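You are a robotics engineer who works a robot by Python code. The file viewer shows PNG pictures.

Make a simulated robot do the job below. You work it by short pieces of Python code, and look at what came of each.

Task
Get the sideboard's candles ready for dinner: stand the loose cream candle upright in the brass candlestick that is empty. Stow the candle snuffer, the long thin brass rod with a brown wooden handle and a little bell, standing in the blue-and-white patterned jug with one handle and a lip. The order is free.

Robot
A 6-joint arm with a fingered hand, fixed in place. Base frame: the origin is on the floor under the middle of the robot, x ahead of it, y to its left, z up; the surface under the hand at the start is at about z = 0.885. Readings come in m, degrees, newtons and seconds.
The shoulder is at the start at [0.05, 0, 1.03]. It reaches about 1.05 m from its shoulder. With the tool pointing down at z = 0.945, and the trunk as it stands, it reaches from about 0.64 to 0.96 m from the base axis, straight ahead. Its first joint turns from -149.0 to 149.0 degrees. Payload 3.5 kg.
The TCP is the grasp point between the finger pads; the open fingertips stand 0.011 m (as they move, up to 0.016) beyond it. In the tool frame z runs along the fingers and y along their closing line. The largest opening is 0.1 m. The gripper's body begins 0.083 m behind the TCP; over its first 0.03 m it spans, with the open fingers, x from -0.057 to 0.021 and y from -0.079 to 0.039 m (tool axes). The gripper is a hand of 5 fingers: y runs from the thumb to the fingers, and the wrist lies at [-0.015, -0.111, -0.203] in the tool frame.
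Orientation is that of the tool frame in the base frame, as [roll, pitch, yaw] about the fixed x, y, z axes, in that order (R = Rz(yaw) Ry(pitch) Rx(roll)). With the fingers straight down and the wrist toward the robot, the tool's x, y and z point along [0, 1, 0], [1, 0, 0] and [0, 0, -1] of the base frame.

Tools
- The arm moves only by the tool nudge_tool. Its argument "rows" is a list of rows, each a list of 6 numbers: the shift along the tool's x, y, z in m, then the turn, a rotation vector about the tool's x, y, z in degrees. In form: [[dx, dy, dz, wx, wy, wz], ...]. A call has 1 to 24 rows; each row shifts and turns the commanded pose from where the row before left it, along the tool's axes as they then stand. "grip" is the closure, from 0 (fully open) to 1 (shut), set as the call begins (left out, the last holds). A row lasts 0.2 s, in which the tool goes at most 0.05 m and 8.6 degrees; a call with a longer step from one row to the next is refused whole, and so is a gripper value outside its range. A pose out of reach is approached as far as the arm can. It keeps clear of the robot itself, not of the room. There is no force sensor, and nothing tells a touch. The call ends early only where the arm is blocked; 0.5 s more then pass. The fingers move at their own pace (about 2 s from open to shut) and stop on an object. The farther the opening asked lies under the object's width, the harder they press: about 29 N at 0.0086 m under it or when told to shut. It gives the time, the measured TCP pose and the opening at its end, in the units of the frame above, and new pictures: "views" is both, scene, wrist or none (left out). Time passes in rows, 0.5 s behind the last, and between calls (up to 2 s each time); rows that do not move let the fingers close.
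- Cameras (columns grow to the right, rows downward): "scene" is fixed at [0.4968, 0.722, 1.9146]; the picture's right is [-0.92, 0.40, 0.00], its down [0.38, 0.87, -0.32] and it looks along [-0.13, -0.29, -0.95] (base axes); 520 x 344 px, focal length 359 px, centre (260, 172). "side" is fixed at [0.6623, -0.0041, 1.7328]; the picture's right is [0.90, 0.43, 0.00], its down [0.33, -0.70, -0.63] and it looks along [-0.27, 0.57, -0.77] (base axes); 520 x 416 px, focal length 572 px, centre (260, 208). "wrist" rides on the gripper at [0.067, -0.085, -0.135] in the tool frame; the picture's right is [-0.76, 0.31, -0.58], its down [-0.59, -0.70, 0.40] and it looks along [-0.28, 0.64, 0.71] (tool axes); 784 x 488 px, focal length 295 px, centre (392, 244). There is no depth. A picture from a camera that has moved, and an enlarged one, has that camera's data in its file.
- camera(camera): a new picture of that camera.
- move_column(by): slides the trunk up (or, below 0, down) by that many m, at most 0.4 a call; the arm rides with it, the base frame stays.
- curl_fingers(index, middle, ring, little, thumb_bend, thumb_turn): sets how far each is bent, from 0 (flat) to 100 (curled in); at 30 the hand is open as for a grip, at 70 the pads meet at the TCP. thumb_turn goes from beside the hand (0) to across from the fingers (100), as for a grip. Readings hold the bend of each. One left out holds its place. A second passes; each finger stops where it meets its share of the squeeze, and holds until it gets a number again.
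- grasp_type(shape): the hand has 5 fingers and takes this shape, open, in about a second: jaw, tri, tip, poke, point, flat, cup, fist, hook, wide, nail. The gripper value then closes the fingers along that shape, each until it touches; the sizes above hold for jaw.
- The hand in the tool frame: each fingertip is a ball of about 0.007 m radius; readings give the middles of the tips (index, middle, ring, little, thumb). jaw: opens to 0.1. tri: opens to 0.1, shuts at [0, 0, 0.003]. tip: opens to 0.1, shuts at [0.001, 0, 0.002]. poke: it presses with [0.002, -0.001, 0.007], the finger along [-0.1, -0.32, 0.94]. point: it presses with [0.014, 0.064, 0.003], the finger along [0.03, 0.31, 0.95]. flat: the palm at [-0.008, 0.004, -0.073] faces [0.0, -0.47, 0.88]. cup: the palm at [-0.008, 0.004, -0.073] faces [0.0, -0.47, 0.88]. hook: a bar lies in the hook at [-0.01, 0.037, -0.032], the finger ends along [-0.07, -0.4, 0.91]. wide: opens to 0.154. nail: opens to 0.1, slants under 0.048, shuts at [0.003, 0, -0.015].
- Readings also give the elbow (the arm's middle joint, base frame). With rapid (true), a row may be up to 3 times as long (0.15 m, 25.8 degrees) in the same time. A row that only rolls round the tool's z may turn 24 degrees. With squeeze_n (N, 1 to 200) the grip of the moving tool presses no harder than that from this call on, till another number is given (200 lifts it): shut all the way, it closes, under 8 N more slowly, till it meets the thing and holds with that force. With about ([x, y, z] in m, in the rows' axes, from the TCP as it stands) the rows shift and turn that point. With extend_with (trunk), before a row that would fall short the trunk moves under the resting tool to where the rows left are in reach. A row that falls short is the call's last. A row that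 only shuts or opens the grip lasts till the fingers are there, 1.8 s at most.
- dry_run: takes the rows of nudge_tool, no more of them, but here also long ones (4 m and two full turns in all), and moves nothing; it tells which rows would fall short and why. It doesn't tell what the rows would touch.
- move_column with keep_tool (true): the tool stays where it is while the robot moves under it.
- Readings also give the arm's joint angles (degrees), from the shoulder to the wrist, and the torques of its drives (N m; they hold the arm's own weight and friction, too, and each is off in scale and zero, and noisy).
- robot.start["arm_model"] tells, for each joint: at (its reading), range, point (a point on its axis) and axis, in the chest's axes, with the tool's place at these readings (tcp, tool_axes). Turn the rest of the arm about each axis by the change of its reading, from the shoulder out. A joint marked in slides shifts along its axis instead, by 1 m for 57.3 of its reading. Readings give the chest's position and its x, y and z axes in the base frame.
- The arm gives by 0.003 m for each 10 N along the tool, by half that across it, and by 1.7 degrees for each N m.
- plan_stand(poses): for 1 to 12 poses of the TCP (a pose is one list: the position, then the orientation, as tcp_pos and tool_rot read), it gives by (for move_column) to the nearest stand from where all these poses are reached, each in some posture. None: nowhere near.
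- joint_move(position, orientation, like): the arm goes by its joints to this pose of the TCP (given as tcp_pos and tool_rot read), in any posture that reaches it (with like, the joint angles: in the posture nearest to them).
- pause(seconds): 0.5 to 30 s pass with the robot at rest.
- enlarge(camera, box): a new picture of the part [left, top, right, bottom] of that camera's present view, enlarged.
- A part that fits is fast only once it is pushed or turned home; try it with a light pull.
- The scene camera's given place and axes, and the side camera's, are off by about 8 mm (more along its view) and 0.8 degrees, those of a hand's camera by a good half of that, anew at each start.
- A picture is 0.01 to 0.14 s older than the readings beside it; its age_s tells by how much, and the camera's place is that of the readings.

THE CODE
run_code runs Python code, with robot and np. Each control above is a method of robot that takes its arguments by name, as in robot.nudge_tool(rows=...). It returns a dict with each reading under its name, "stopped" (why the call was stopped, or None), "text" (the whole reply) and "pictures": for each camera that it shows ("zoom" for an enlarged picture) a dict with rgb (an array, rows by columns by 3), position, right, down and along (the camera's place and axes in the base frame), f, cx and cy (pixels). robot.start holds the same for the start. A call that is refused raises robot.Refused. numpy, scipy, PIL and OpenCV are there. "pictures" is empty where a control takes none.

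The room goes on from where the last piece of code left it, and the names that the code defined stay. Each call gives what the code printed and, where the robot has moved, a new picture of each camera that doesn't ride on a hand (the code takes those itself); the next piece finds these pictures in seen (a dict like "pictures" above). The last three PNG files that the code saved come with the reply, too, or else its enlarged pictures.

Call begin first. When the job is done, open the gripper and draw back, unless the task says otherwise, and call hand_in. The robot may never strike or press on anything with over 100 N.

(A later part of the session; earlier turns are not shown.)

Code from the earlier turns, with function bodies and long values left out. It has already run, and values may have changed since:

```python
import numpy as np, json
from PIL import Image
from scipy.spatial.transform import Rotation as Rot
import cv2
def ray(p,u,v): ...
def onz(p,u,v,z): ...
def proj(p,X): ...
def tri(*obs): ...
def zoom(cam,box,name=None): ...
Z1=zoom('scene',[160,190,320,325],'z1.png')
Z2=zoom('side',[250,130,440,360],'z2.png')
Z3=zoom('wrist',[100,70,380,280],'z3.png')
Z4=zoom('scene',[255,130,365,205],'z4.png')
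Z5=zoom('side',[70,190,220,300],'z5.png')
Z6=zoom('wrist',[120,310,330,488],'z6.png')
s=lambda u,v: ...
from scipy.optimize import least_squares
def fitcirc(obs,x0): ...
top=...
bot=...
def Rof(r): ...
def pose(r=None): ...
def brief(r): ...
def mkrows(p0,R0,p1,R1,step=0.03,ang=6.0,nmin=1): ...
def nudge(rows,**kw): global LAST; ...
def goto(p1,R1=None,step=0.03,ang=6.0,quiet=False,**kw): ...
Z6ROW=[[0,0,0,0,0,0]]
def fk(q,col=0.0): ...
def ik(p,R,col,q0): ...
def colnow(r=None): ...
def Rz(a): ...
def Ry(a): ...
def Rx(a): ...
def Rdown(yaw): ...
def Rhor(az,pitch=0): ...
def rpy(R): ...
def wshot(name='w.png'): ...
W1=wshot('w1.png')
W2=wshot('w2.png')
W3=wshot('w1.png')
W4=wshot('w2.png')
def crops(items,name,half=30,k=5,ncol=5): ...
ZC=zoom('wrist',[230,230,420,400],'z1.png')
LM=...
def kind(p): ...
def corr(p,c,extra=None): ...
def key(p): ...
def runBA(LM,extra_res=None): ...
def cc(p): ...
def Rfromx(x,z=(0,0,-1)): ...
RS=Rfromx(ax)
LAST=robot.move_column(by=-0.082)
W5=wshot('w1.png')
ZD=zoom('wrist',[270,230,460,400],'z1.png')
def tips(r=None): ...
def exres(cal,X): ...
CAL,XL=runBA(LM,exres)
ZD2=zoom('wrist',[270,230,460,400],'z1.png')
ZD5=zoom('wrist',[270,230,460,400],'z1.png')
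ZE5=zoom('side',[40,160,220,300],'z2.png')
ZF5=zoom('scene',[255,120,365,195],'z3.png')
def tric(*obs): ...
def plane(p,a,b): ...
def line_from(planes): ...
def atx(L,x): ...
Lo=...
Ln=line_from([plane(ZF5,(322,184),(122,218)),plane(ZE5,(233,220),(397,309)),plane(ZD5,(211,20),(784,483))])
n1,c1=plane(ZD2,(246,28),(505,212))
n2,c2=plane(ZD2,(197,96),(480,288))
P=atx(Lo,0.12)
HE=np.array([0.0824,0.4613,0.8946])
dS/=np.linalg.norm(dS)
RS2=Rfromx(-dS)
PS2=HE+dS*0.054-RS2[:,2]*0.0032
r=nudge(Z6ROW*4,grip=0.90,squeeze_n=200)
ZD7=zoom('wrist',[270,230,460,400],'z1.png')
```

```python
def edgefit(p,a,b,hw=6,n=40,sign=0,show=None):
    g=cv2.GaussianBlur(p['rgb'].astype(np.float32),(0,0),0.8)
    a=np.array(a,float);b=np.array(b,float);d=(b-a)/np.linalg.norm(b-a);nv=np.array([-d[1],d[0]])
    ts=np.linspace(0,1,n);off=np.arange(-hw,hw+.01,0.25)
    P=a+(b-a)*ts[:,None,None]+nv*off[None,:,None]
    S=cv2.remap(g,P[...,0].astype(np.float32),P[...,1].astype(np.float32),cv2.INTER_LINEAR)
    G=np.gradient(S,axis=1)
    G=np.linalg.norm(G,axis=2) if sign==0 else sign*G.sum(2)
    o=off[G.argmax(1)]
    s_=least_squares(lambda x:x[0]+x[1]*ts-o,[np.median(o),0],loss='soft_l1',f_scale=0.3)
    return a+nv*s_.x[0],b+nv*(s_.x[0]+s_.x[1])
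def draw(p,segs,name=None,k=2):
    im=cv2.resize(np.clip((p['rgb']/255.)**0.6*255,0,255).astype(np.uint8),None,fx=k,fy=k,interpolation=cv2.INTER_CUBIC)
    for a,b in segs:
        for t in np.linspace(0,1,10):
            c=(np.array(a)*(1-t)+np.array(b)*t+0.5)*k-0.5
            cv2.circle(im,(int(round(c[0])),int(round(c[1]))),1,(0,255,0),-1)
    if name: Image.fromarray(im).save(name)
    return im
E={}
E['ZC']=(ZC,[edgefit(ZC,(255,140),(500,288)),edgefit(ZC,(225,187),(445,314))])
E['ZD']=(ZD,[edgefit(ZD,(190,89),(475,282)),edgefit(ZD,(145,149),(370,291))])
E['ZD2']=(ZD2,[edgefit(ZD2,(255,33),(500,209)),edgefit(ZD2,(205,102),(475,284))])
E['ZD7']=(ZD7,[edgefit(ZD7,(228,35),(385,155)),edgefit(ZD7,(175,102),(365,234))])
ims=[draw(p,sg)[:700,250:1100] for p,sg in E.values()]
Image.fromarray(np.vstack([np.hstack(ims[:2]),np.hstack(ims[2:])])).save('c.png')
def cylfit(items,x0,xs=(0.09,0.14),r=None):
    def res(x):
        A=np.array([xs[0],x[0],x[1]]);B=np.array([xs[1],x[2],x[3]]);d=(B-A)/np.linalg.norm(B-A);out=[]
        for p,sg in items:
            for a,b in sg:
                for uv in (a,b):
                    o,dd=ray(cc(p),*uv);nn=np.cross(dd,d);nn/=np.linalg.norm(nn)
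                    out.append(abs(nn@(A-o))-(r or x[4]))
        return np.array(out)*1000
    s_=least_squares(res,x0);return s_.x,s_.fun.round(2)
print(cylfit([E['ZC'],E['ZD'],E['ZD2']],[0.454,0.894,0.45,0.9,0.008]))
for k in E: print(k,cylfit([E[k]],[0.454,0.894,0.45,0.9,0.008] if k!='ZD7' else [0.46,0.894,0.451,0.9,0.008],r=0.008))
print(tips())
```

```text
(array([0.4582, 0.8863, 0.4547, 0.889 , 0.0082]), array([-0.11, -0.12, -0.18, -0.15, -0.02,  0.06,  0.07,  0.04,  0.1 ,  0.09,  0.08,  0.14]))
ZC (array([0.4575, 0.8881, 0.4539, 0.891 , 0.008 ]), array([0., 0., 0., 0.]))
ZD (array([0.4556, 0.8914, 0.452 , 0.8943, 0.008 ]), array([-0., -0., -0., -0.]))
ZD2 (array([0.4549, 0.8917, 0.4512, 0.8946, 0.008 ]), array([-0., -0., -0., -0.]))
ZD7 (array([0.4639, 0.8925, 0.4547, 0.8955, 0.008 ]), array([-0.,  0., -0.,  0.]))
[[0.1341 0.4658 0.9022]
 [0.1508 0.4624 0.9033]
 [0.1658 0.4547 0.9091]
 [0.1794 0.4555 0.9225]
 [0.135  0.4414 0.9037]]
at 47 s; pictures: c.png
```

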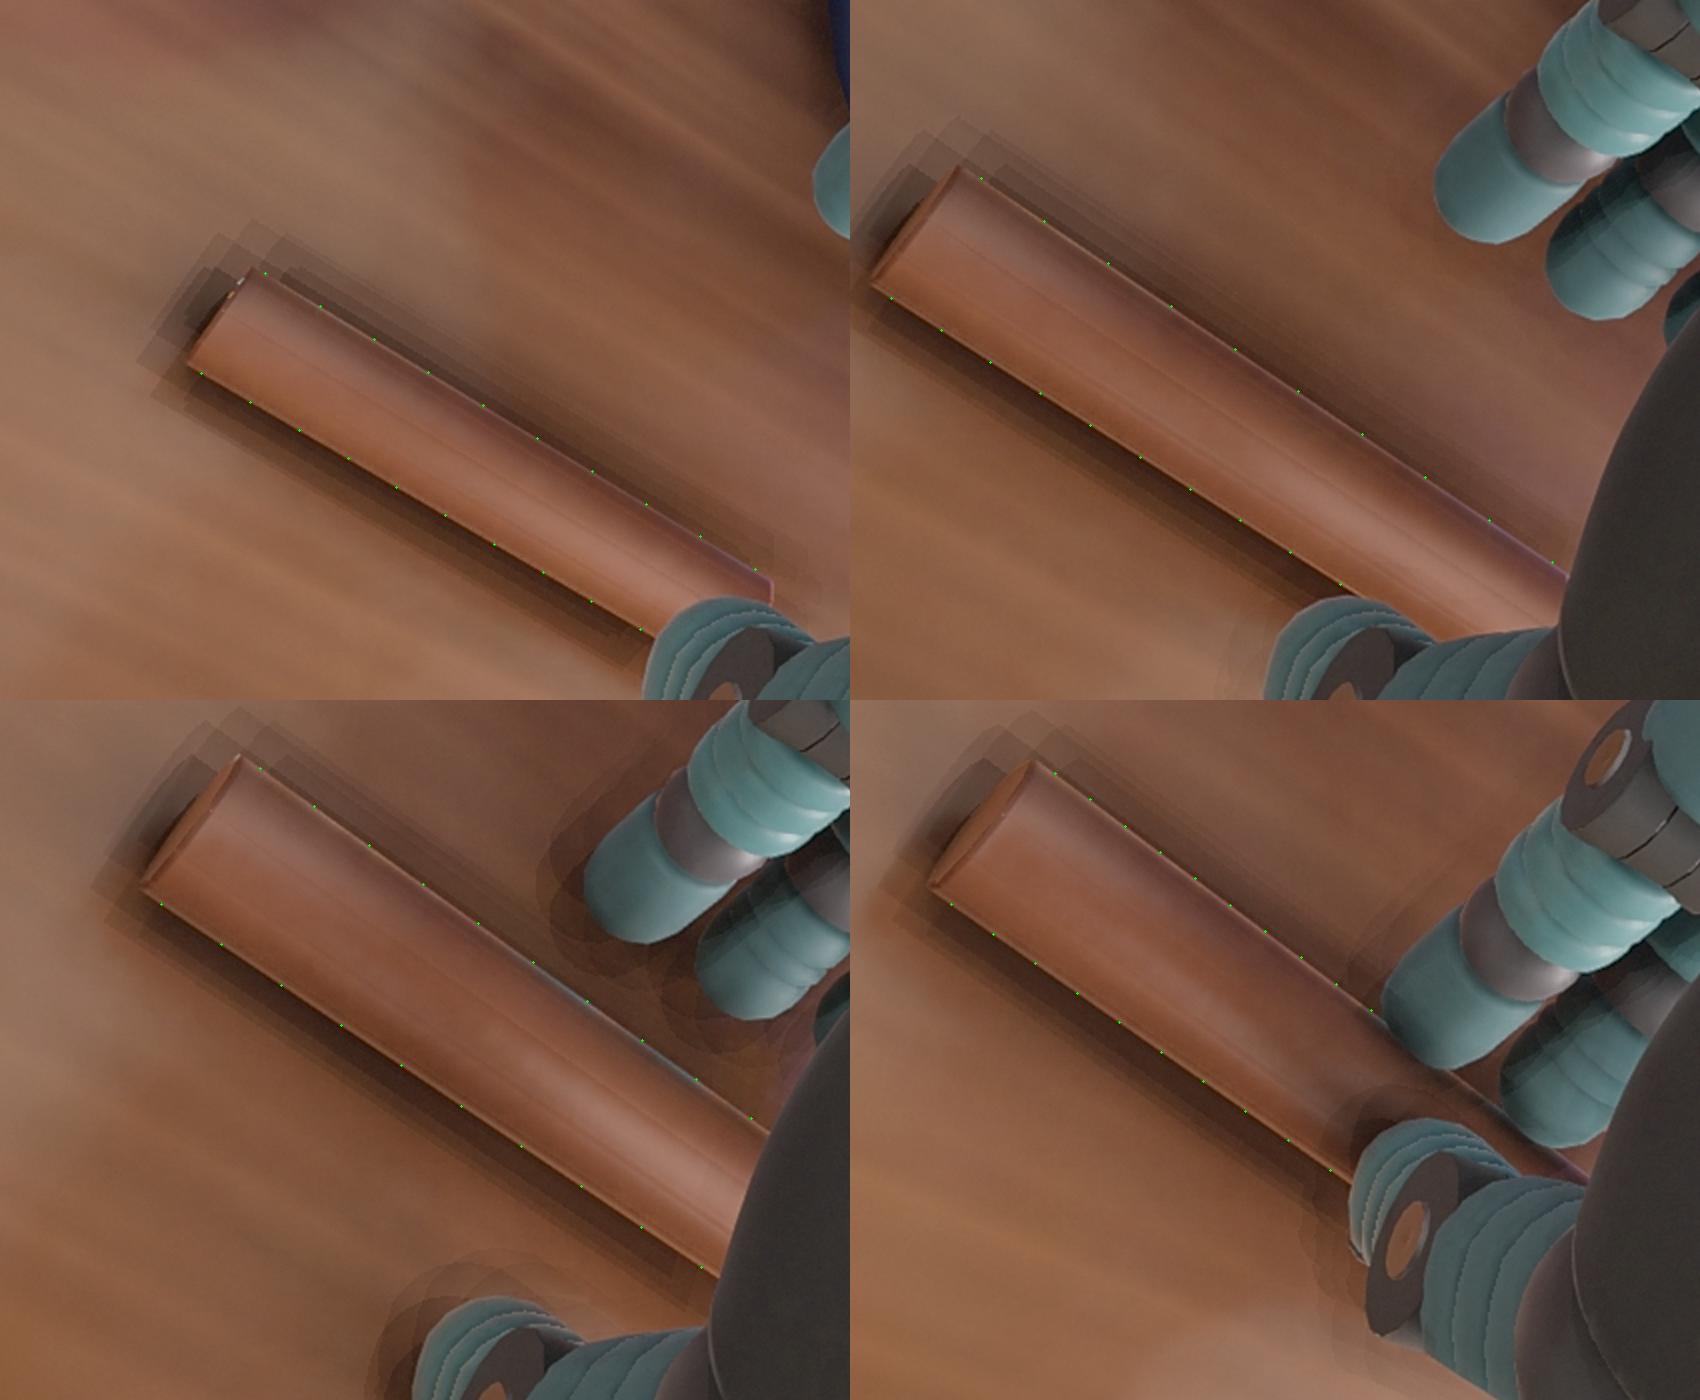

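```python
r=nudge(Z6ROW*2,grip=0.7)
HE=np.array([0.0830,0.4635,0.8935]);dS=np.array([0.982,-0.181,0.058]);dS/=np.linalg.norm(dS)
RS2=Rfromx(-dS);PS2=HE+dS*0.054-RS2[:,2]*0.0035
print(PS2,rpy(RS2))
goto(PS2,RS2,step=0.003,ang=2);print(LAST['joint torques'])
ZD8=zoom('wrist',[270,230,460,400],'z0.png')
def totool(P,r=None):
    p,R=pose(r);return (np.array(P)-p)@R
def handle_in_tool(p,segs):
    x,_=cylfit([(p,segs)],[0.46,0.894,0.451,0.9,0.008],r=0.008)
    A=totool([0.09,x[0],x[1]]);B=totool([0.14,x[2],x[3]]);d=(B-A)/np.linalg.norm(B-A)
    return A-d*A[0]/d[0],d
```

```text
[0.1358 0.4538 0.9001] [180.       3.3243 169.5566]
t 50.1 pos [0.1383, 0.4547, 0.8985] rot [-179.9, 3.4, 169.7] open 0.0298 q [-78.1, 134.6, 0.0, 0.7, -1.7, -97.6, -3.5] trunk [-0.253, 0.457] stopped None
[1.66, 11.41, -0.04, 28.28, 0.07, 0.87, -0.02]
at 50 s; pictures: scene, side, z0.png
```

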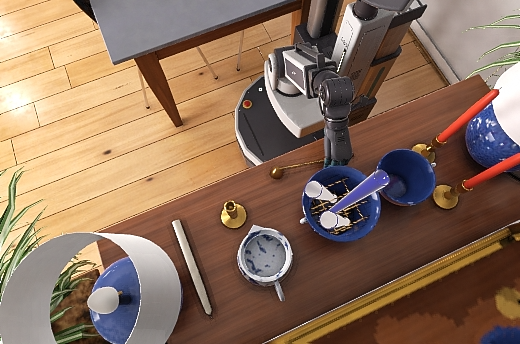

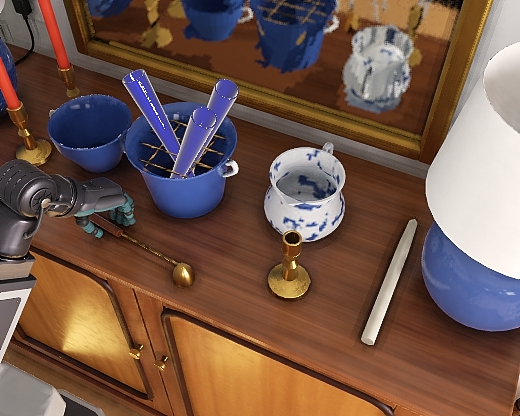

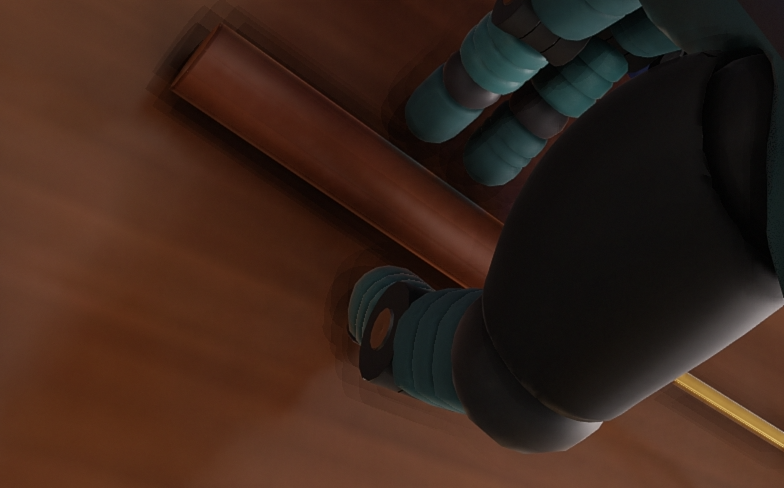

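```python
sg=[edgefit(ZD8,(232,32),(495,217)),edgefit(ZD8,(180,98),(455,281))]
print(sg,handle_in_tool(ZD8,sg))
# same for earlier grips, in their own tool frames
def cam_in_tool(p,r):
    P,R=pose(r);q=dict(p);q['position']=(np.array(p['position'])-P)@R
    for k in ('right','down','along'): q[k]=np.array(p[k])@R
    return q
CT=cam_in_tool(cc(ZD8),LAST);print(CT['position'])
def cyl_tool(CT,segs,r):
    ns=[]
    for a,b in segs:
        o,d1=ray(CT,*a);_,d2=ray(CT,*b);n=np.cross(d1,d2);ns.append(n/np.linalg.norm(n))
    d=np.cross(ns[0],ns[1]);d/=np.linalg.norm(d);d*=np.sign(d[0])
    m=ray(CT,*((np.array(segs[0][0])+segs[1][0])/2))[1]
    ns=[n*np.sign(n@m) for n in ns]
    P=np.linalg.solve(np.array([ns[0],ns[1],[1,0,0]]),[ns[0]@o+r,ns[1]@o+r,0])
    return P,d
for nm,s_ in (('grip1',E['ZD2'][1]),('grip2',E['ZD7'][1]),('now',sg)): print(nm,cyl_tool(CT,s_,0.008))
```

```text
[(array([233.3271,  30.1134]), array([494.948, 217.074])), (array([180.7418,  96.8852]), array([454.8596, 281.2109]))] (array([ 0.   , -0.001,  0.003]), array([-1.    , -0.0047,  0.0018]))
[ 0.0661 -0.0877 -0.1435]
grip1 (array([0.    , 0.0004, 0.0013]), array([1.    , 0.0015, 0.0001]))
grip2 (array([ 0.    , -0.0002,  0.0099]), array([ 0.9977, -0.0067, -0.0676]))
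now (array([ 0.   , -0.001,  0.003]), array([ 1.    ,  0.0047, -0.0018]))
at 50 s; pictures: none, as the robot has not moved
```

```python
r=nudge(Z6ROW*4,grip=0.90);brief(r);print(r['bend'],r['fingertips'],r['joint torques'])
ZD9=zoom('wrist',[270,230,460,400],'z1.png')
LAST=robot.pause(seconds=3);print(LAST['opening'],LAST['bend'],LAST['fingertips'])
ZD10=zoom('wrist',[270,230,460,400],'z2.png')
ZE9=zoom('side',[40,160,220,300],'z3.png')
```

```text
t 52.0 pos [0.138, 0.4544, 0.8989] rot [-180.0, 3.4, 169.7] open 0.0122 q [-78.2, 134.6, 0.0, 0.7, -1.7, -97.6, -3.4] trunk [-0.253, 0.457] stopped None
[65.0, 66.0, 68.0, 68.0, 65.0, 100.0] [[0.0053, 0.0127, 0.0027], [-0.0106, 0.0127, 0.0035], [-0.027, 0.011, 0.0003], [-0.0427, 0.0107, -0.0107], [0.0005, -0.0138, 0.0022]] [1.13, 11.77, -0.06, 28.58, -0.05, 0.74, -0.11]
0.0108 [66.0, 66.0, 66.0, 70.0, 65.0, 100.0] [[0.0062, 0.0133, 0.0024], [-0.0106, 0.0141, 0.0044], [-0.0289, 0.0135, 0.0004], [-0.0427, 0.0089, -0.0116], [-0.0011, -0.0137, 0.003]]
at 55 s; pictures: scene, side, z1.png, z2.png, z3.png
```

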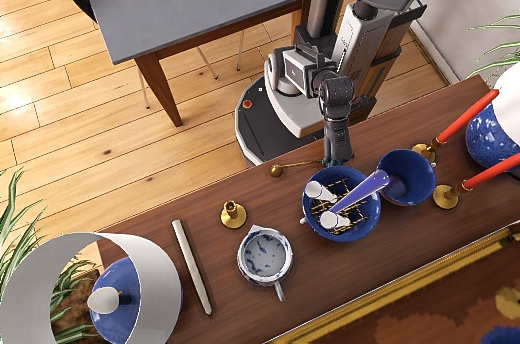

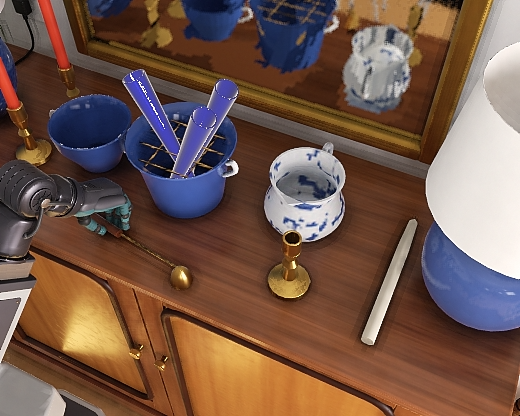

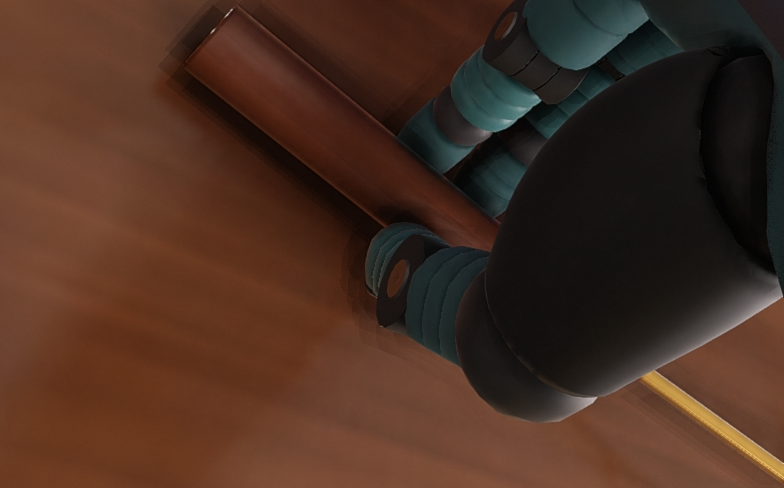

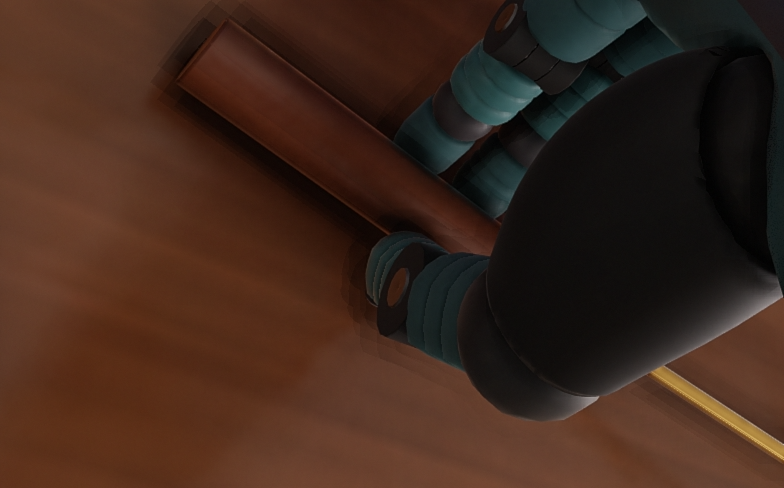

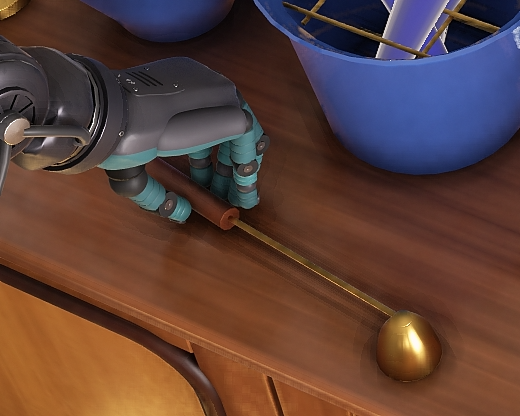

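```python
print(tric((ZE9,402,318),(seen['scene'],276.5,168)))
print(onz(cc(ZE9),409,348,0.8865))
p0,R0=pose()
PIV=np.array([0.337,0.4125,0.8865])
hax=np.cross([0,0,1],-R0[:,0]);hax/=np.linalg.norm(hax);print(hax)
def tip_pose(a,yaw=0,lift=0):
    Q=Rz(yaw)@Rot.from_rotvec(hax*np.radians(a)).as_matrix()
    return PIV+Q@(p0-PIV)+[0,0,lift],Q@R0
q=np.array(LAST['joint angles'])
for a,yaw,lift in [(0,0,0),(10,0,0),(20,0,0),(30,0,0),(40,0,0),(50,0,0),(60,0,0),(70,-5,0.003),(80,-10,0.006),(90,-20,0.01),(90,-40,0.02),(90,-60,0.03)]:
    p,R=tip_pose(a,yaw,lift);q=ik(p,R,colnow(),q);print(a,p,q.round(1),ik(p,R,-0.22,q).round(1))
```

```text
(array([0.3157, 0.4162, 0.9216]), [0.0011, 0.0011])
[0.3142 0.4175 0.8865]
[ 0.1788  0.9839 -0.    ]
0 [0.1367 0.454  0.9004] [-78.6 134.6   0.    0.7  -2.1 -97.5  -3.2] [-78.6 129.9   0.   -1.3  -2.  -92.8  -3.1]
10 [0.1421 0.453  0.9357] [ -71.9  136.8    0.     2.1   10.1 -100.3   -0.5] [-71.9 132.6   0.   -0.   10.  -96.1  -1.2]
20 [0.1535 0.4509 0.9695] [ -64.8  137.9    0.     3.5   22.6 -102.5    2.7] [-64.8 133.9   0.    1.3  22.3 -98.8   1.2]
30 [0.1705 0.4479 1.0008] [ -57.5  137.8    0.     4.7   35.1 -104.2    6.2] [ -57.5  133.9    0.     2.6   34.7 -101.     4. ]
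40 [0.1926 0.4438 1.0286] [ -50.7  136.6    0.     5.9   47.2 -105.2    9.9] [ -50.7  132.9    0.     3.8   46.5 -102.7    7.1]
50 [0.219  0.439  1.0521] [ -44.7  134.6    0.     6.9   58.5 -105.8   13.8] [ -44.7  130.8    0.     4.9   57.6 -103.8   10.5]
60 [0.2491 0.4336 1.0705] [ -39.5  131.9    0.     7.8   68.9 -105.8   17.7] [ -39.5  128.     0.     5.8   67.9 -104.3   14. ]
70 [0.2835 0.4323 1.0864] [ -35.1  129.7    0.     7.9   75.7 -101.8   23.5] [ -35.1  125.7    0.     6.1   74.9 -100.8   19.7]
80 [0.3183 0.4248 1.0963] [-30.9 127.2   0.    7.5  82.1 -97.2  28.5] [-30.9 123.1   0.    5.8  81.6 -96.7  24.4]
90 [0.3515 0.4098 1.101 ] [-26.6 125.8   0.    5.7  85.5 -88.4  33.9] [-26.6 121.4   0.    4.1  85.6 -88.1  29.5]
90 [0.3497 0.405  1.111 ] [-27.2 132.1   0.    2.3  71.  -74.   43.3] [-27.2 127.5   0.    0.4  72.3 -72.5  38.8]
90 [0.3464 0.4011 1.121 ] [-33.4 139.1   0.   -0.3  45.8 -61.9  59.9] [-33.4 134.6   0.   -2.4  47.6 -58.8  56.2]
at 55 s; pictures: none, as the robot has not moved
```

```python
PIV=np.array([0.334,0.4133,0.8865])
AB=totool(PIV);print(AB)
r=nudge([[0,0,0,0,2,0]]*5,about=AB.tolist());brief(r);print(r['bend'],r['fingertips'])
LAST=robot.move_column(by=0.025,keep_tool=True);brief(LAST);print(LAST['fingertips'])
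ZD11=zoom('wrist',[270,230,460,400],'z1.png')
ZE11=zoom('side',[40,160,220,300],'z2.png')
```

```text
[-0.2002 -0.0048  0.0258]
t 56.5 pos [0.1424, 0.4536, 0.9345] rot [179.9, -6.6, 169.6] open 0.0106 q [-71.5, 136.8, 0.0, 2.1, 10.4, -100.2, -0.7] trunk [-0.253, 0.457] stopped None
[66.0, 65.0, 65.0, 70.0, 66.0, 100.0] [[0.0062, 0.0133, 0.0024], [-0.0106, 0.0141, 0.0044], [-0.0283, 0.0131, -0.0002], [-0.0434, 0.008, -0.0121], [-0.0013, -0.0154, 0.003]]
t 57.6 pos [0.142, 0.454, 0.934] rot [179.9, -6.6, 169.6] open 0.0106 q [-71.6, 134.8, 0.0, 1.1, 10.3, -98.3, -1.0] trunk [-0.278, 0.432] stopped None
[[0.0071, 0.013, 0.0028], [-0.0106, 0.0141, 0.0044], [-0.0283, 0.0131, -0.0002], [-0.0434, 0.008, -0.0121], [0.0, -0.0158, 0.0031]]
at 58 s; pictures: scene, side, z1.png, z2.png
```

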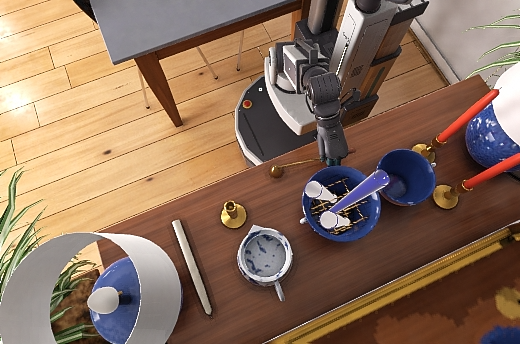

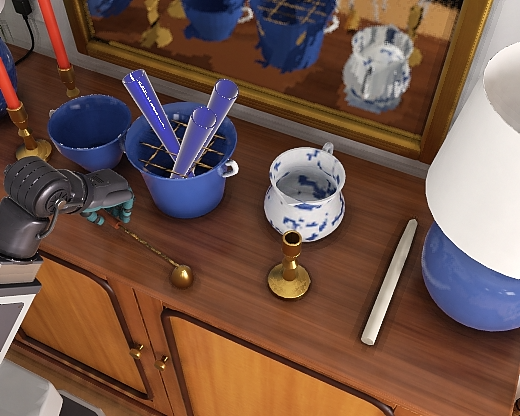

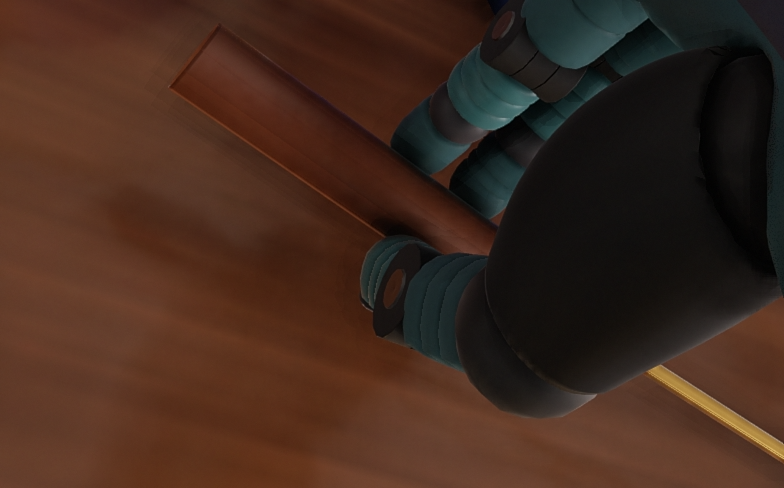

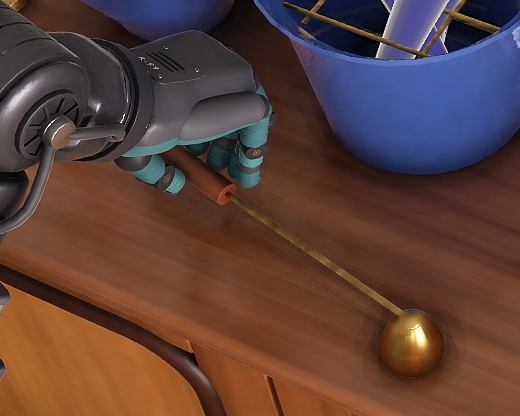

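```python
r=nudge([[0,0,0,0,3,0]]*15,about=AB.tolist());brief(r);print(r['bend'],r['fingertips'])
ZD12=zoom('wrist',[270,230,460,400],'z1.png')
ZE12=zoom('side',[60,110,300,310],'z2.png')
ZF12=zoom('scene',[220,100,380,210],'z3.png')
```

```text
t 61.1 pos [0.2321, 0.436, 1.0603] rot [179.9, -51.8, 169.8] open 0.0103 q [-41.7, 131.4, 0.0, 6.3, 63.8, -105.1, 13.9] trunk [-0.278, 0.432] stopped None
[65.0, 65.0, 64.0, 70.0, 66.0, 100.0] [[0.006, 0.0129, 0.0031], [-0.0106, 0.0141, 0.0044], [-0.0278, 0.015, -0.0001], [-0.0434, 0.008, -0.0121], [0.0, -0.0158, 0.0031]]
at 61 s; pictures: scene, side, z1.png, z2.png, z3.png
```

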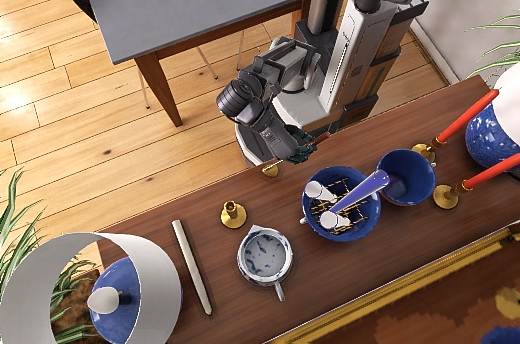

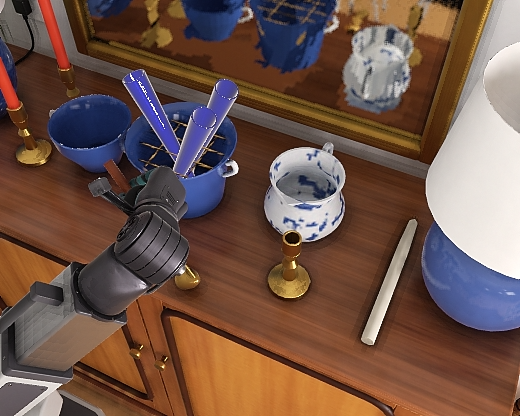

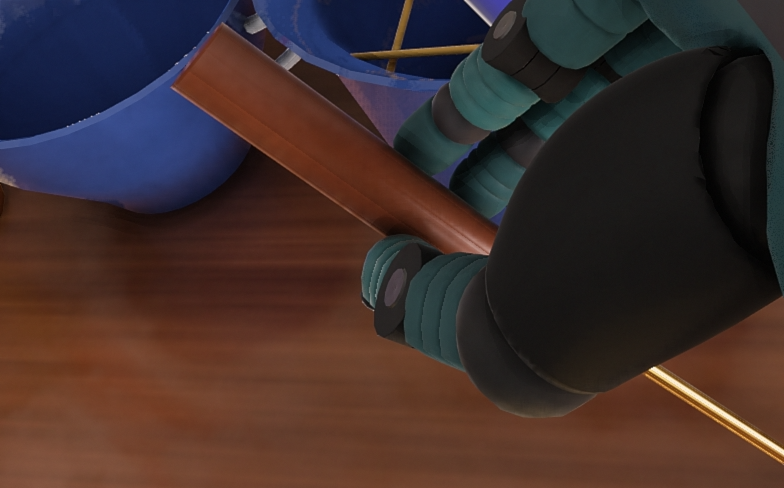

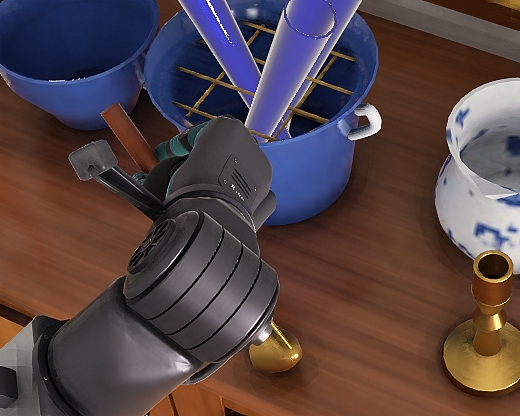

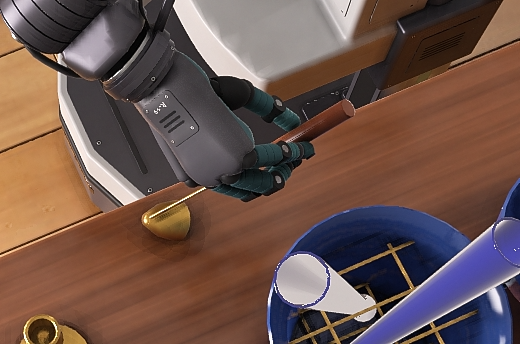

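```python
p,R=pose()
rows=[];Rk=R.copy()
for i in range(12):
    rows.append([*(Rk.T@np.array([0,0,0.0012])),0,38/12,0]);Rk=Rk@Ry(38/12)
r=nudge([[float(a) for a in w] for w in rows],about=AB.tolist());brief(r);print(r['fingertips'])
LAST=robot.move_column(by=0.15);brief(LAST);print(LAST['fingertips'])
ZD13=zoom('wrist',[270,230,460,400],'z1.png')
W7=wshot('w1.png')
jug=[(Z2,123,78),(Z2,261,85),(Z2,190,31),(Z2,200,134),(Z3,152,150),(Z3,255,70),(Z3,460,215),(Z3,330,293),(Z1,261,165),(Z1,390,165),(Z1,326,97),(Z1,326,233)]
print('jug rim',fitcirc([(cc(p),u,v) for p,u,v in jug],[0.445,0.645,0.99,0.06]))
neck=[(Z1,271,167),(Z1,378,167),(Z1,325,113),(Z1,325,221),(Z3,184,185),(Z3,290,135),(Z3,424,245),(Z2,136,97),(Z2,246,100),(Z2,192,59)]
print('jug neck',fitcirc([(cc(p),u,v) for p,u,v in neck],[0.445,0.645,0.97,0.05]))
print('handle tip',tric((Z1,368,282),(Z3,92,52),(Z2,231,24)))
```

```text
t 64.0 pos [0.3591, 0.4136, 1.1006] rot [176.3, -89.4, 173.6] open 0.0103 q [-28.6, 118.6, 0.0, 8.9, 96.7, -102.7, 28.9] trunk [-0.278, 0.432] stopped None
[[0.006, 0.0129, 0.0031], [-0.0106, 0.0141, 0.0044], [-0.0278, 0.015, -0.0001], [-0.0434, 0.008, -0.0121], [-0.0008, -0.0139, 0.0032]]
t 66.3 pos [0.3605, 0.4132, 1.2499] rot [132.4, -89.6, -142.4] open 0.0103 q [-28.5, 118.5, 0.0, 9.0, 97.0, -102.6, 29.0] trunk [-0.428, 0.282] stopped None
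[[0.006, 0.0129, 0.0031], [-0.0106, 0.0141, 0.0044], [-0.0278, 0.015, -0.0001], [-0.0434, 0.008, -0.0121], [-0.0008, -0.0139, 0.0032]]
jug rim (array([0.4516, 0.6364, 1.0026, 0.0654]), np.float64(0.0041))
jug neck (array([0.4513, 0.6364, 0.9735, 0.0537]), np.float64(0.0029))
handle tip (array([0.4536, 0.7529, 0.9736]), [0.0032, 0.001, 0.0033])
at 66 s; pictures: scene, side, z1.png, w1.png
```

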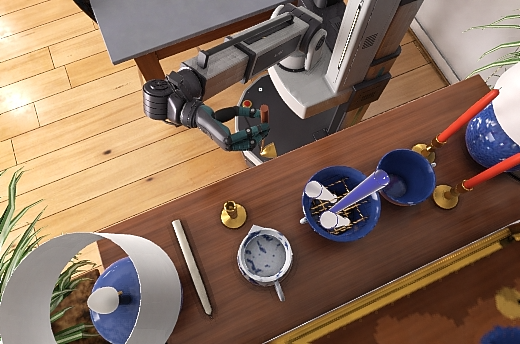

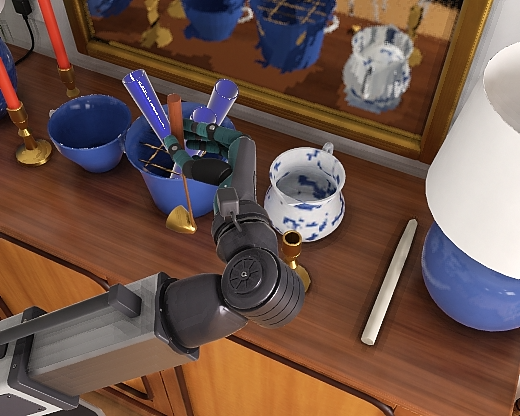

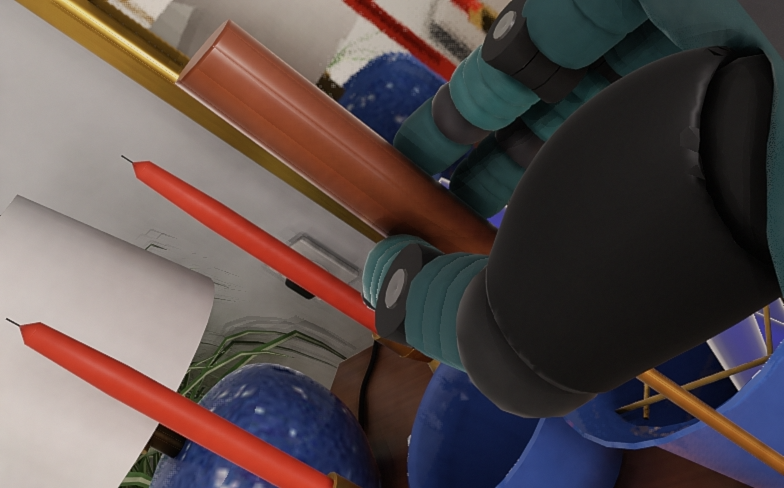

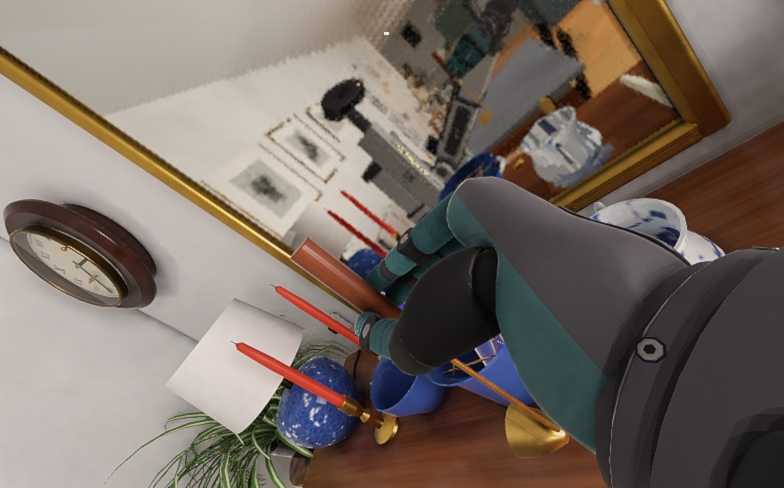

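```python
ZG=zoom('side',[130,80,260,245],'z1.png')
ZH=zoom('scene',[215,90,305,170],'z2.png')
ZI=zoom('wrist',[440,345,600,470],'z3.png')
```

```text
at 66 s; pictures: z1.png, z2.png, z3.png
```

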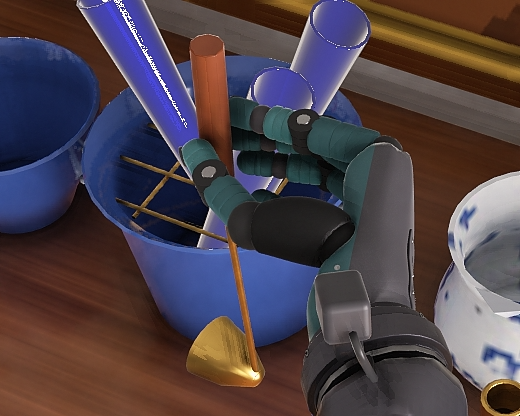

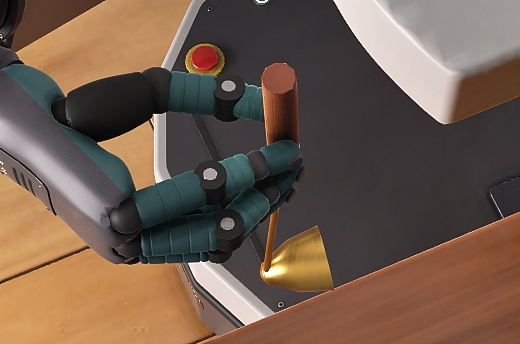

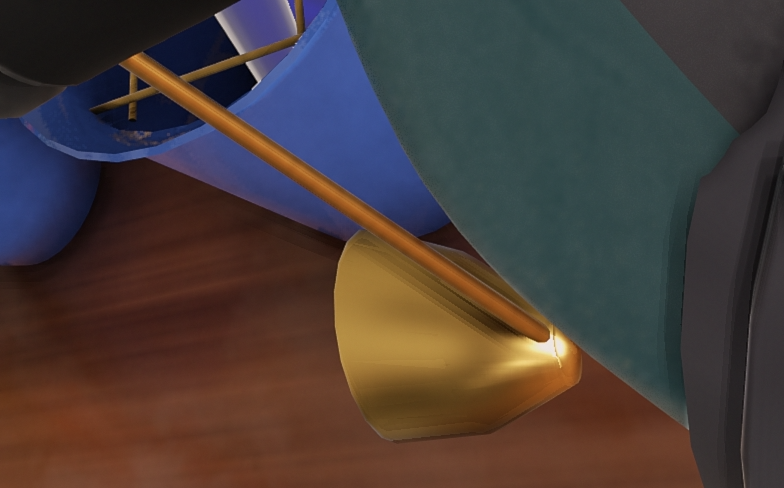

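```python
for nm,o in dict(apex=[(ZG,261,378),(ZH,261,274),(ZI,573,366)],mouth=[(ZG,207,348),(ZH,325,258),(ZI,372,335)],hend=[(ZG,207,45),(ZH,279,78),(ZD13,206,51)],rodend=[(ZG,256,371),(ZH,266,270),(ZI,546,337)]).items():
    X,e=tric(*o);print(nm,X,totool(X),e)
print(np.linalg.norm(np.array([318,226])-[333,290])/ZH['f']*0.94)
```

```text
apex [0.3641 0.4081 1.0646] [-0.1853 -0.0054 -0.0036] [0.0011, 0.0008, 0.0016]
mouth [0.3251 0.415  1.0675] [-0.1822 -0.0053  0.036 ] [0.0015, 0.0014, 0.0021]
hend [0.3576 0.4152 1.3051] [0.0552 0.0018 0.0029] [0.0012, 0.0007, 0.0016]
rodend [0.3618 0.4095 1.0698] [-0.1801 -0.0043 -0.0011] [0.0006, 0.0001, 0.0006]
0.04002737247851812
at 66 s; pictures: none, as the robot has not moved
```

```python
ZT=0.8865
def rev(c,prof,ds=0.006):
    P=[]
    for (r0,z0),(r1,z1) in zip(prof[:-1],prof[1:]):
        n=max(2,int(np.hypot(r1-r0,z1-z0)/ds)+1)
        for t in np.linspace(0,1,n):
            r=r0+(r1-r0)*t;z=z0+(z1-z0)*t;a=np.linspace(0,2*np.pi,max(6,int(2*np.pi*r/ds)),endpoint=False)
            P.append(np.c_[c[0]+r*np.cos(a),c[1]+r*np.sin(a),np.full(len(a),z)])
    return np.vstack(P)
def tube(a,b,r,ds=0.006):
    a=np.array(a,float);b=np.array(b,float);L=np.linalg.norm(b-a);P=rev((0,0),[(0.001,0),(r,0),(r,L),(0.001,L)],ds)
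    Q=Rot.align_vectors([(b-a)/L],[[0,0,1]])[0].as_matrix();return P@Q.T+a
JC=np.array([0.4515,0.6364]);SK=np.array([0.4853,0.491,1.0142])
print('shade bot',fitcirc([(cc(p),u,v) for p,u,v in bot],[0.76,0.62,1.15,0.14]),'top',fitcirc([(cc(p),u,v) for p,u,v in top],[0.76,0.62,1.3,0.11]))
LC=(0.781,0.611)
OB={'jug':np.vstack([rev(JC,[(0.06,ZT),(0.076,0.925),(0.057,0.974),(0.066,1.003)],0.004),tube((0.453,0.70,0.99),(0.453,0.75,0.99),0.008),tube((0.453,0.75,0.99),(0.453,0.73,0.93),0.008),[[0.45,0.5577,1.005]]]),
'stick':rev(SK,[(0.04,ZT),(0.04,ZT+0.006),(0.012,0.90),(0.012,0.975),(0.016,0.98),(0.016,1.0142)],0.003),
'fluteA':tube((0.22,0.6,0.95),XL['fA'],0.024),'fluteB':tube((0.22,0.6,0.95),XL['fB'],0.024),'fluteC':tube((0.24,0.6,0.95),XL['fC'],0.024),
'bowl':np.vstack([rev((0.225,0.601),[(0.07,ZT),(0.102,1.033)]),tube((0.32,0.6,1.01),(0.355,0.6,1.01),0.01)]),
'lamp':rev(LC,[(0.06,ZT),(0.10,0.92),(0.112,0.97),(0.10,1.02),(0.04,1.08)]),
'shade':rev(LC,[(0.14,1.12),(0.115,1.315)]),
'wall':np.array([[x,0.815,z] for x in np.arange(0.1,0.9,0.01) for z in np.arange(0.95,1.5,0.01)]),
'table':np.array([[x,y,ZT] for x in np.arange(-0.1,0.87,0.01) for y in np.arange(0.375,0.84,0.01)])}
WR=np.array([-0.015,-0.111,-0.203])
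def dbox(P,lo,hi): return np.linalg.norm(np.maximum(0,np.maximum(np.array(lo)-P,P-np.array(hi))),axis=1)
def dcap(P,a,b,r):
    a=np.array(a,float);b=np.array(b,float);d=b-a;t=np.clip((P-a)@d/max(d@d,1e-9),0,1);return np.linalg.norm(P-a-t[:,None]*d,axis=1)-r
def clear(p,R,col,held=None,lim=0.04,skip=()):
    sh=(np.array([0.05,0,1.03+col])-p)@R;out=[]
    for k,P in OB.items():
        if k in skip: continue
        Q=(P-p)@R
        d={'fing':dbox(Q,[-0.053,0.0,-0.085],[0.02,0.052,0.0]),'palm':dbox(Q,[-0.057,-0.05,-0.127],[0.021,0.039,-0.083]),'thumb':dcap(Q,(0,-0.035,-0.01),(0,-0.06,-0.09),0.018),
           'fore':dcap(Q,(-0.015,-0.04,-0.11),WR,0.042),'wrist':dcap(Q,WR,WR,0.08),'cam':dcap(Q,(0.072,-0.09,-0.142),(0.03,-0.075,-0.155),0.028),'arm':dcap(Q,WR,sh,0.07)}
        if held: d['held']=np.min([dcap(Q,*h) for h in held],0)
        for n,v in d.items():
            if v.min()<lim: out.append(f'{n}-{k} {v.min()*1000:.0f}')
    return out
A_T=np.array([-0.183,-0.0045,-0.001]);H_T=np.array([0.055,0.0018,0.003]);U_T=(H_T-A_T)/np.linalg.norm(H_T-A_T)
BELL=rev((-0.183,-0.005),[(0.004,-0.003),(0.015,0.015),(0.02,0.036)],0.002)
SNH=[(A_T,H_T,0.002),((-0.035,0,0.002),H_T,0.008),((-0.183,-0.005,0.02),(-0.183,-0.005,0.022),0.025)]
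def leanR(az,laz,th):
    R=Rhor(az)@Rot.align_vectors([[1,0,0]],[U_T])[0].as_matrix()
    a=np.array([-np.sin(np.radians(laz)),np.cos(np.radians(laz)),0])
    return Rot.from_rotvec(a*np.radians(th)).as_matrix()@R
def jugpose(az,laz,th,zf,gap=0.0):
    R=leanR(az,laz,th);zA=zf-((BELL-A_T)@R.T)[:,2].min()
    e=np.array([np.cos(np.radians(laz)),np.sin(np.radians(laz))])
    rA=0.0615-0.002/np.cos(np.radians(th))-gap-(1.003-zA)*np.tan(np.radians(th))
    A=np.r_[JC+e*rA,zA];return A-R@A_T,R,A,rA
q=np.array(LAST['joint angles'])
for az,laz,th in [(130,65,33),(130,70,36),(135,70,36),(140,70,36),(125,70,36),(130,80,36)]:
    p,R,A,rA=jugpose(az,laz,th,0.893)
    B=(BELL@R.T+p);print(az,laz,th,p,A,round(rA,3),'bell rmax',np.linalg.norm(B[:,:2]-JC,axis=1).max().round(3),ik(p,R,0,q).round(0),clear(p,R,0,SNH))
```

```text
shade bot (array([0.7773, 0.6107, 1.1292, 0.1355]), np.float64(0.0059)) top (array([0.7799, 0.6096, 1.3079, 0.1131]), np.float64(0.0061))
130 65 33 [0.4971 0.73   1.0744] [0.4538 0.6413 0.9203] 0.005 bell rmax 0.046 [-46. 100.   0.  14.  52. -62.  46.] ['fing-jug 28', 'held-jug 4', 'wrist-shade 32', 'held-table 4']
130 70 36 [0.4896 0.7363 1.0712] [0.4516 0.6368 0.9223] 0.0 bell rmax 0.042 [-47. 101.   0.  15.  47. -64.  48.] ['fing-jug 26', 'held-jug 4', 'wrist-shade 35', 'held-wall 39', 'held-table 5']
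135 70 36 [0.4894 0.7354 1.0696] [0.4513 0.6358 0.9208] -0.001 bell rmax 0.042 [-46. 100.   0.  16.  52. -67.  45.] ['fing-jug 25', 'held-jug 4', 'wrist-shade 16', 'arm-shade 26', 'held-wall 40', 'held-table 5']
140 70 36 [0.4891 0.7344 1.068 ] [0.4509 0.6347 0.9193] -0.002 bell rmax 0.043 [-45.  99.   0.  16.  56. -71.  43.] ['fing-jug 23', 'held-jug 4', 'fore-shade 34', 'wrist-shade -3', 'arm-shade 7', 'fing-wall 39', 'held-table 4']
125 70 36 [0.4898 0.7372 1.0726] [0.452  0.6377 0.9237] 0.001 bell rmax 0.043 [-48. 102.   0.  14.  42. -60.  51.] ['fing-jug 28', 'held-jug 4', 'held-wall 38', 'held-table 5']
130 80 36 [0.4717 0.7431 1.0739] [0.4519 0.6386 0.9249] 0.002 bell rmax 0.044 [-49. 102.   0.  15.  43. -63.  46.] ['fing-jug 30', 'held-jug 4', 'fing-wall 34', 'held-wall 31', 'held-table 5']
at 66 s; pictures: none, as the robot has not moved
```

```python
def checkpath(poses,col,held=None,lim=0.04,n=6,skip=(),verbose=False):
    p0,R0=pose();q=np.array(LAST['joint angles']);worst={};qs=[]
    for p1,R1 in poses:
        rv=Rot.from_matrix(R0.T@R1).as_rotvec()
        for t in np.linspace(0,1,n+1)[1:]:
            p=p0+(np.array(p1)-p0)*t;R=R0@Rot.from_rotvec(rv*t).as_matrix();q=ik(p,R,col,q);qs.append(q)
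            for c in clear(p,R,col,held,lim,skip):
                k,v=c.split();worst[k]=min(worst.get(k,999),int(v))
        p0,R0=np.array(p1),R1
    qs=np.array(qs);print('qmin',qs.min(0).round(1),'qmax',qs.max(0).round(1));print(worst)
RV=leanR(128,70,0)
P_over=np.r_[JC,1.07]-RV@np.array([-0.183,-0.005,0.012])
print(P_over)
way=[([0.42,0.50,1.255],leanR(145,70,0)),(P_over,RV)]
checkpath(way,colnow(),SNH,0.06)
for p,R in way: goto(p,R,step=0.015,ang=3)
LAST=robot.move_column(by=0.1,keep_tool=True);brief(LAST);print(LAST['fingertips'])
W8=wshot('w1.png')
ZJ=zoom('scene',[200,190,330,310],'z2.png')
ZK=zoom('side',[220,50,400,250],'z3.png')
```

```text
[0.4609 0.6246 1.2528]
qmin [-41.5 116.6   0.    8.7  70.8 -98.7  27.9] qmax [-28.8 118.5   0.   10.8  95.  -53.6  31.7]
{'held-jug': 43}
t 68.5 pos [0.42, 0.5015, 1.2548] rot [57.8, -88.8, -93.0] open 0.0103 q [-31.7, 118.7, 0.0, 8.8, 84.3, -77.2, 28.8] trunk [-0.428, 0.282] stopped None
t 70.6 pos [0.4595, 0.6242, 1.254] rot [60.2, -87.8, -112.1] open 0.0103 q [-41.3, 116.7, 0.0, 10.8, 71.3, -53.7, 31.3] trunk [-0.428, 0.282] stopped None
t 72.7 pos [0.4609, 0.6233, 1.2536] rot [60.2, -87.8, -112.1] open 0.0103 q [-41.2, 108.5, 0.0, 8.5, 77.3, -51.5, 21.4] trunk [-0.528, 0.182] stopped None
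[[0.006, 0.0129, 0.0031], [-0.0106, 0.0141, 0.0044], [-0.0278, 0.015, -0.0001], [-0.0434, 0.008, -0.0121], [-0.0008, -0.0139, 0.0032]]
at 73 s; pictures: scene, side, w1.png, z2.png, z3.png
```

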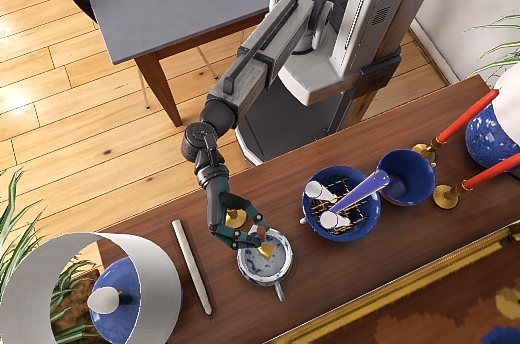

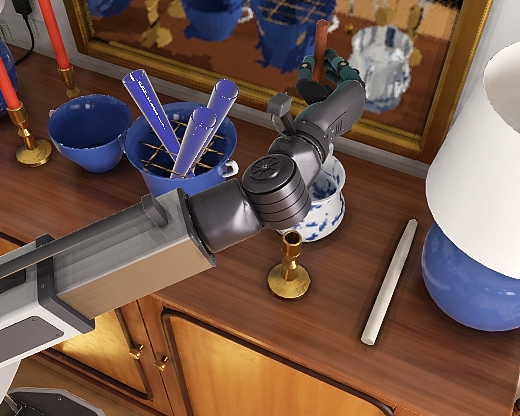

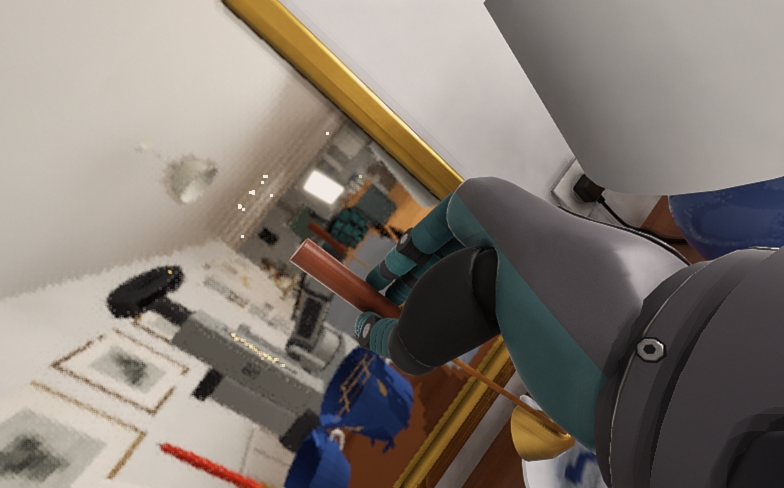

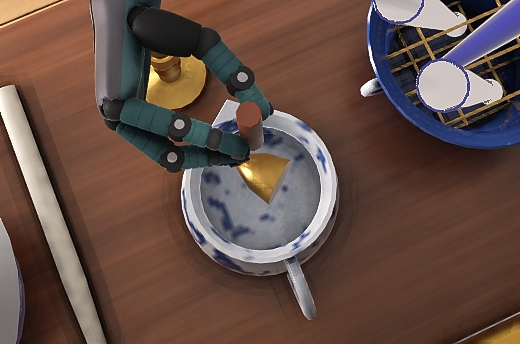

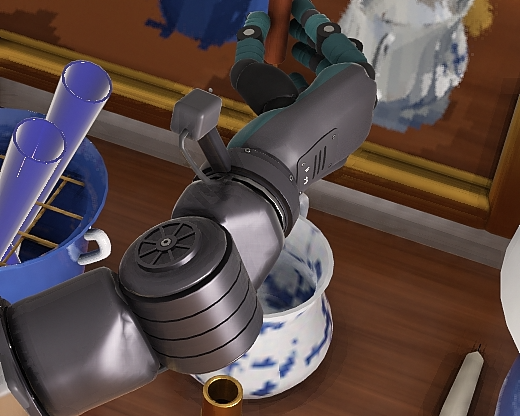

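```python
def atA(A,R): return np.array(A)-R@A_T,R
pF,RF,AF,rA=jugpose(128,70,35,0.893,gap=0.002);print(AF,rA)
way=[atA([0.456,0.630,0.975],leanR(128,70,0)),atA([0.454,0.633,0.96],leanR(128,70,12)),atA([0.452,0.635,0.948],leanR(128,70,24)),atA(AF+[0,0,0.015],RF)]
checkpath(way,colnow(),SNH,0.045)
for p,R in way: goto(p,R,step=0.012,ang=2.5)
print(LAST['fingertips'],LAST['joint torques'])
ZL=zoom('wrist',[270,220,600,470],'z1.png')
ZJ=zoom('scene',[200,210,330,330],'z2.png')
ZK=zoom('side',[240,70,440,270],'z3.png')
```

```text
[0.4518 0.6371 0.9226] 0.0007893837323006206
qmin [-47.5 100.    0.    7.3  45.3 -62.4  11.1] qmax [-41.5 107.1   0.   14.5  83.6 -49.4  49.3]
{'held-jug': 14, 'held-table': 20, 'fing-jug': 40, 'held-wall': 42}
t 74.6 pos [0.4547, 0.6287, 1.1573] rot [59.0, -88.3, -111.0] open 0.0103 q [-41.9, 100.1, 0.0, 7.2, 83.6, -49.5, 11.2] trunk [-0.528, 0.182] stopped None
t 75.9 pos [0.47, 0.6657, 1.1391] rot [-121.4, -79.6, 69.2] open 0.0103 q [-43.7, 101.6, 0.0, 9.5, 67.9, -51.7, 26.9] trunk [-0.528, 0.182] stopped None
t 77.5 pos [0.4777, 0.7044, 1.1162] rot [-122.3, -67.8, 70.2] open 0.0103 q [-45.9, 102.4, 0.0, 12.0, 54.7, -56.5, 39.9] trunk [-0.528, 0.182] stopped None
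t 79.0 pos [0.4878, 0.7329, 1.0891] rot [-121.6, -57.1, 69.6] open 0.0103 q [-47.3, 102.2, 0.0, 14.5, 45.8, -62.4, 49.1] trunk [-0.528, 0.182] stopped None
[[0.006, 0.0129, 0.0031], [-0.0109, 0.0127, 0.0043], [-0.0278, 0.015, -0.0001], [-0.0434, 0.008, -0.0121], [-0.0008, -0.0139, 0.0032]] [1.87, 23.27, -0.04, 8.94, 0.93, 0.69, -0.09]
at 79 s; pictures: scene, side, z1.png, z2.png, z3.png
```

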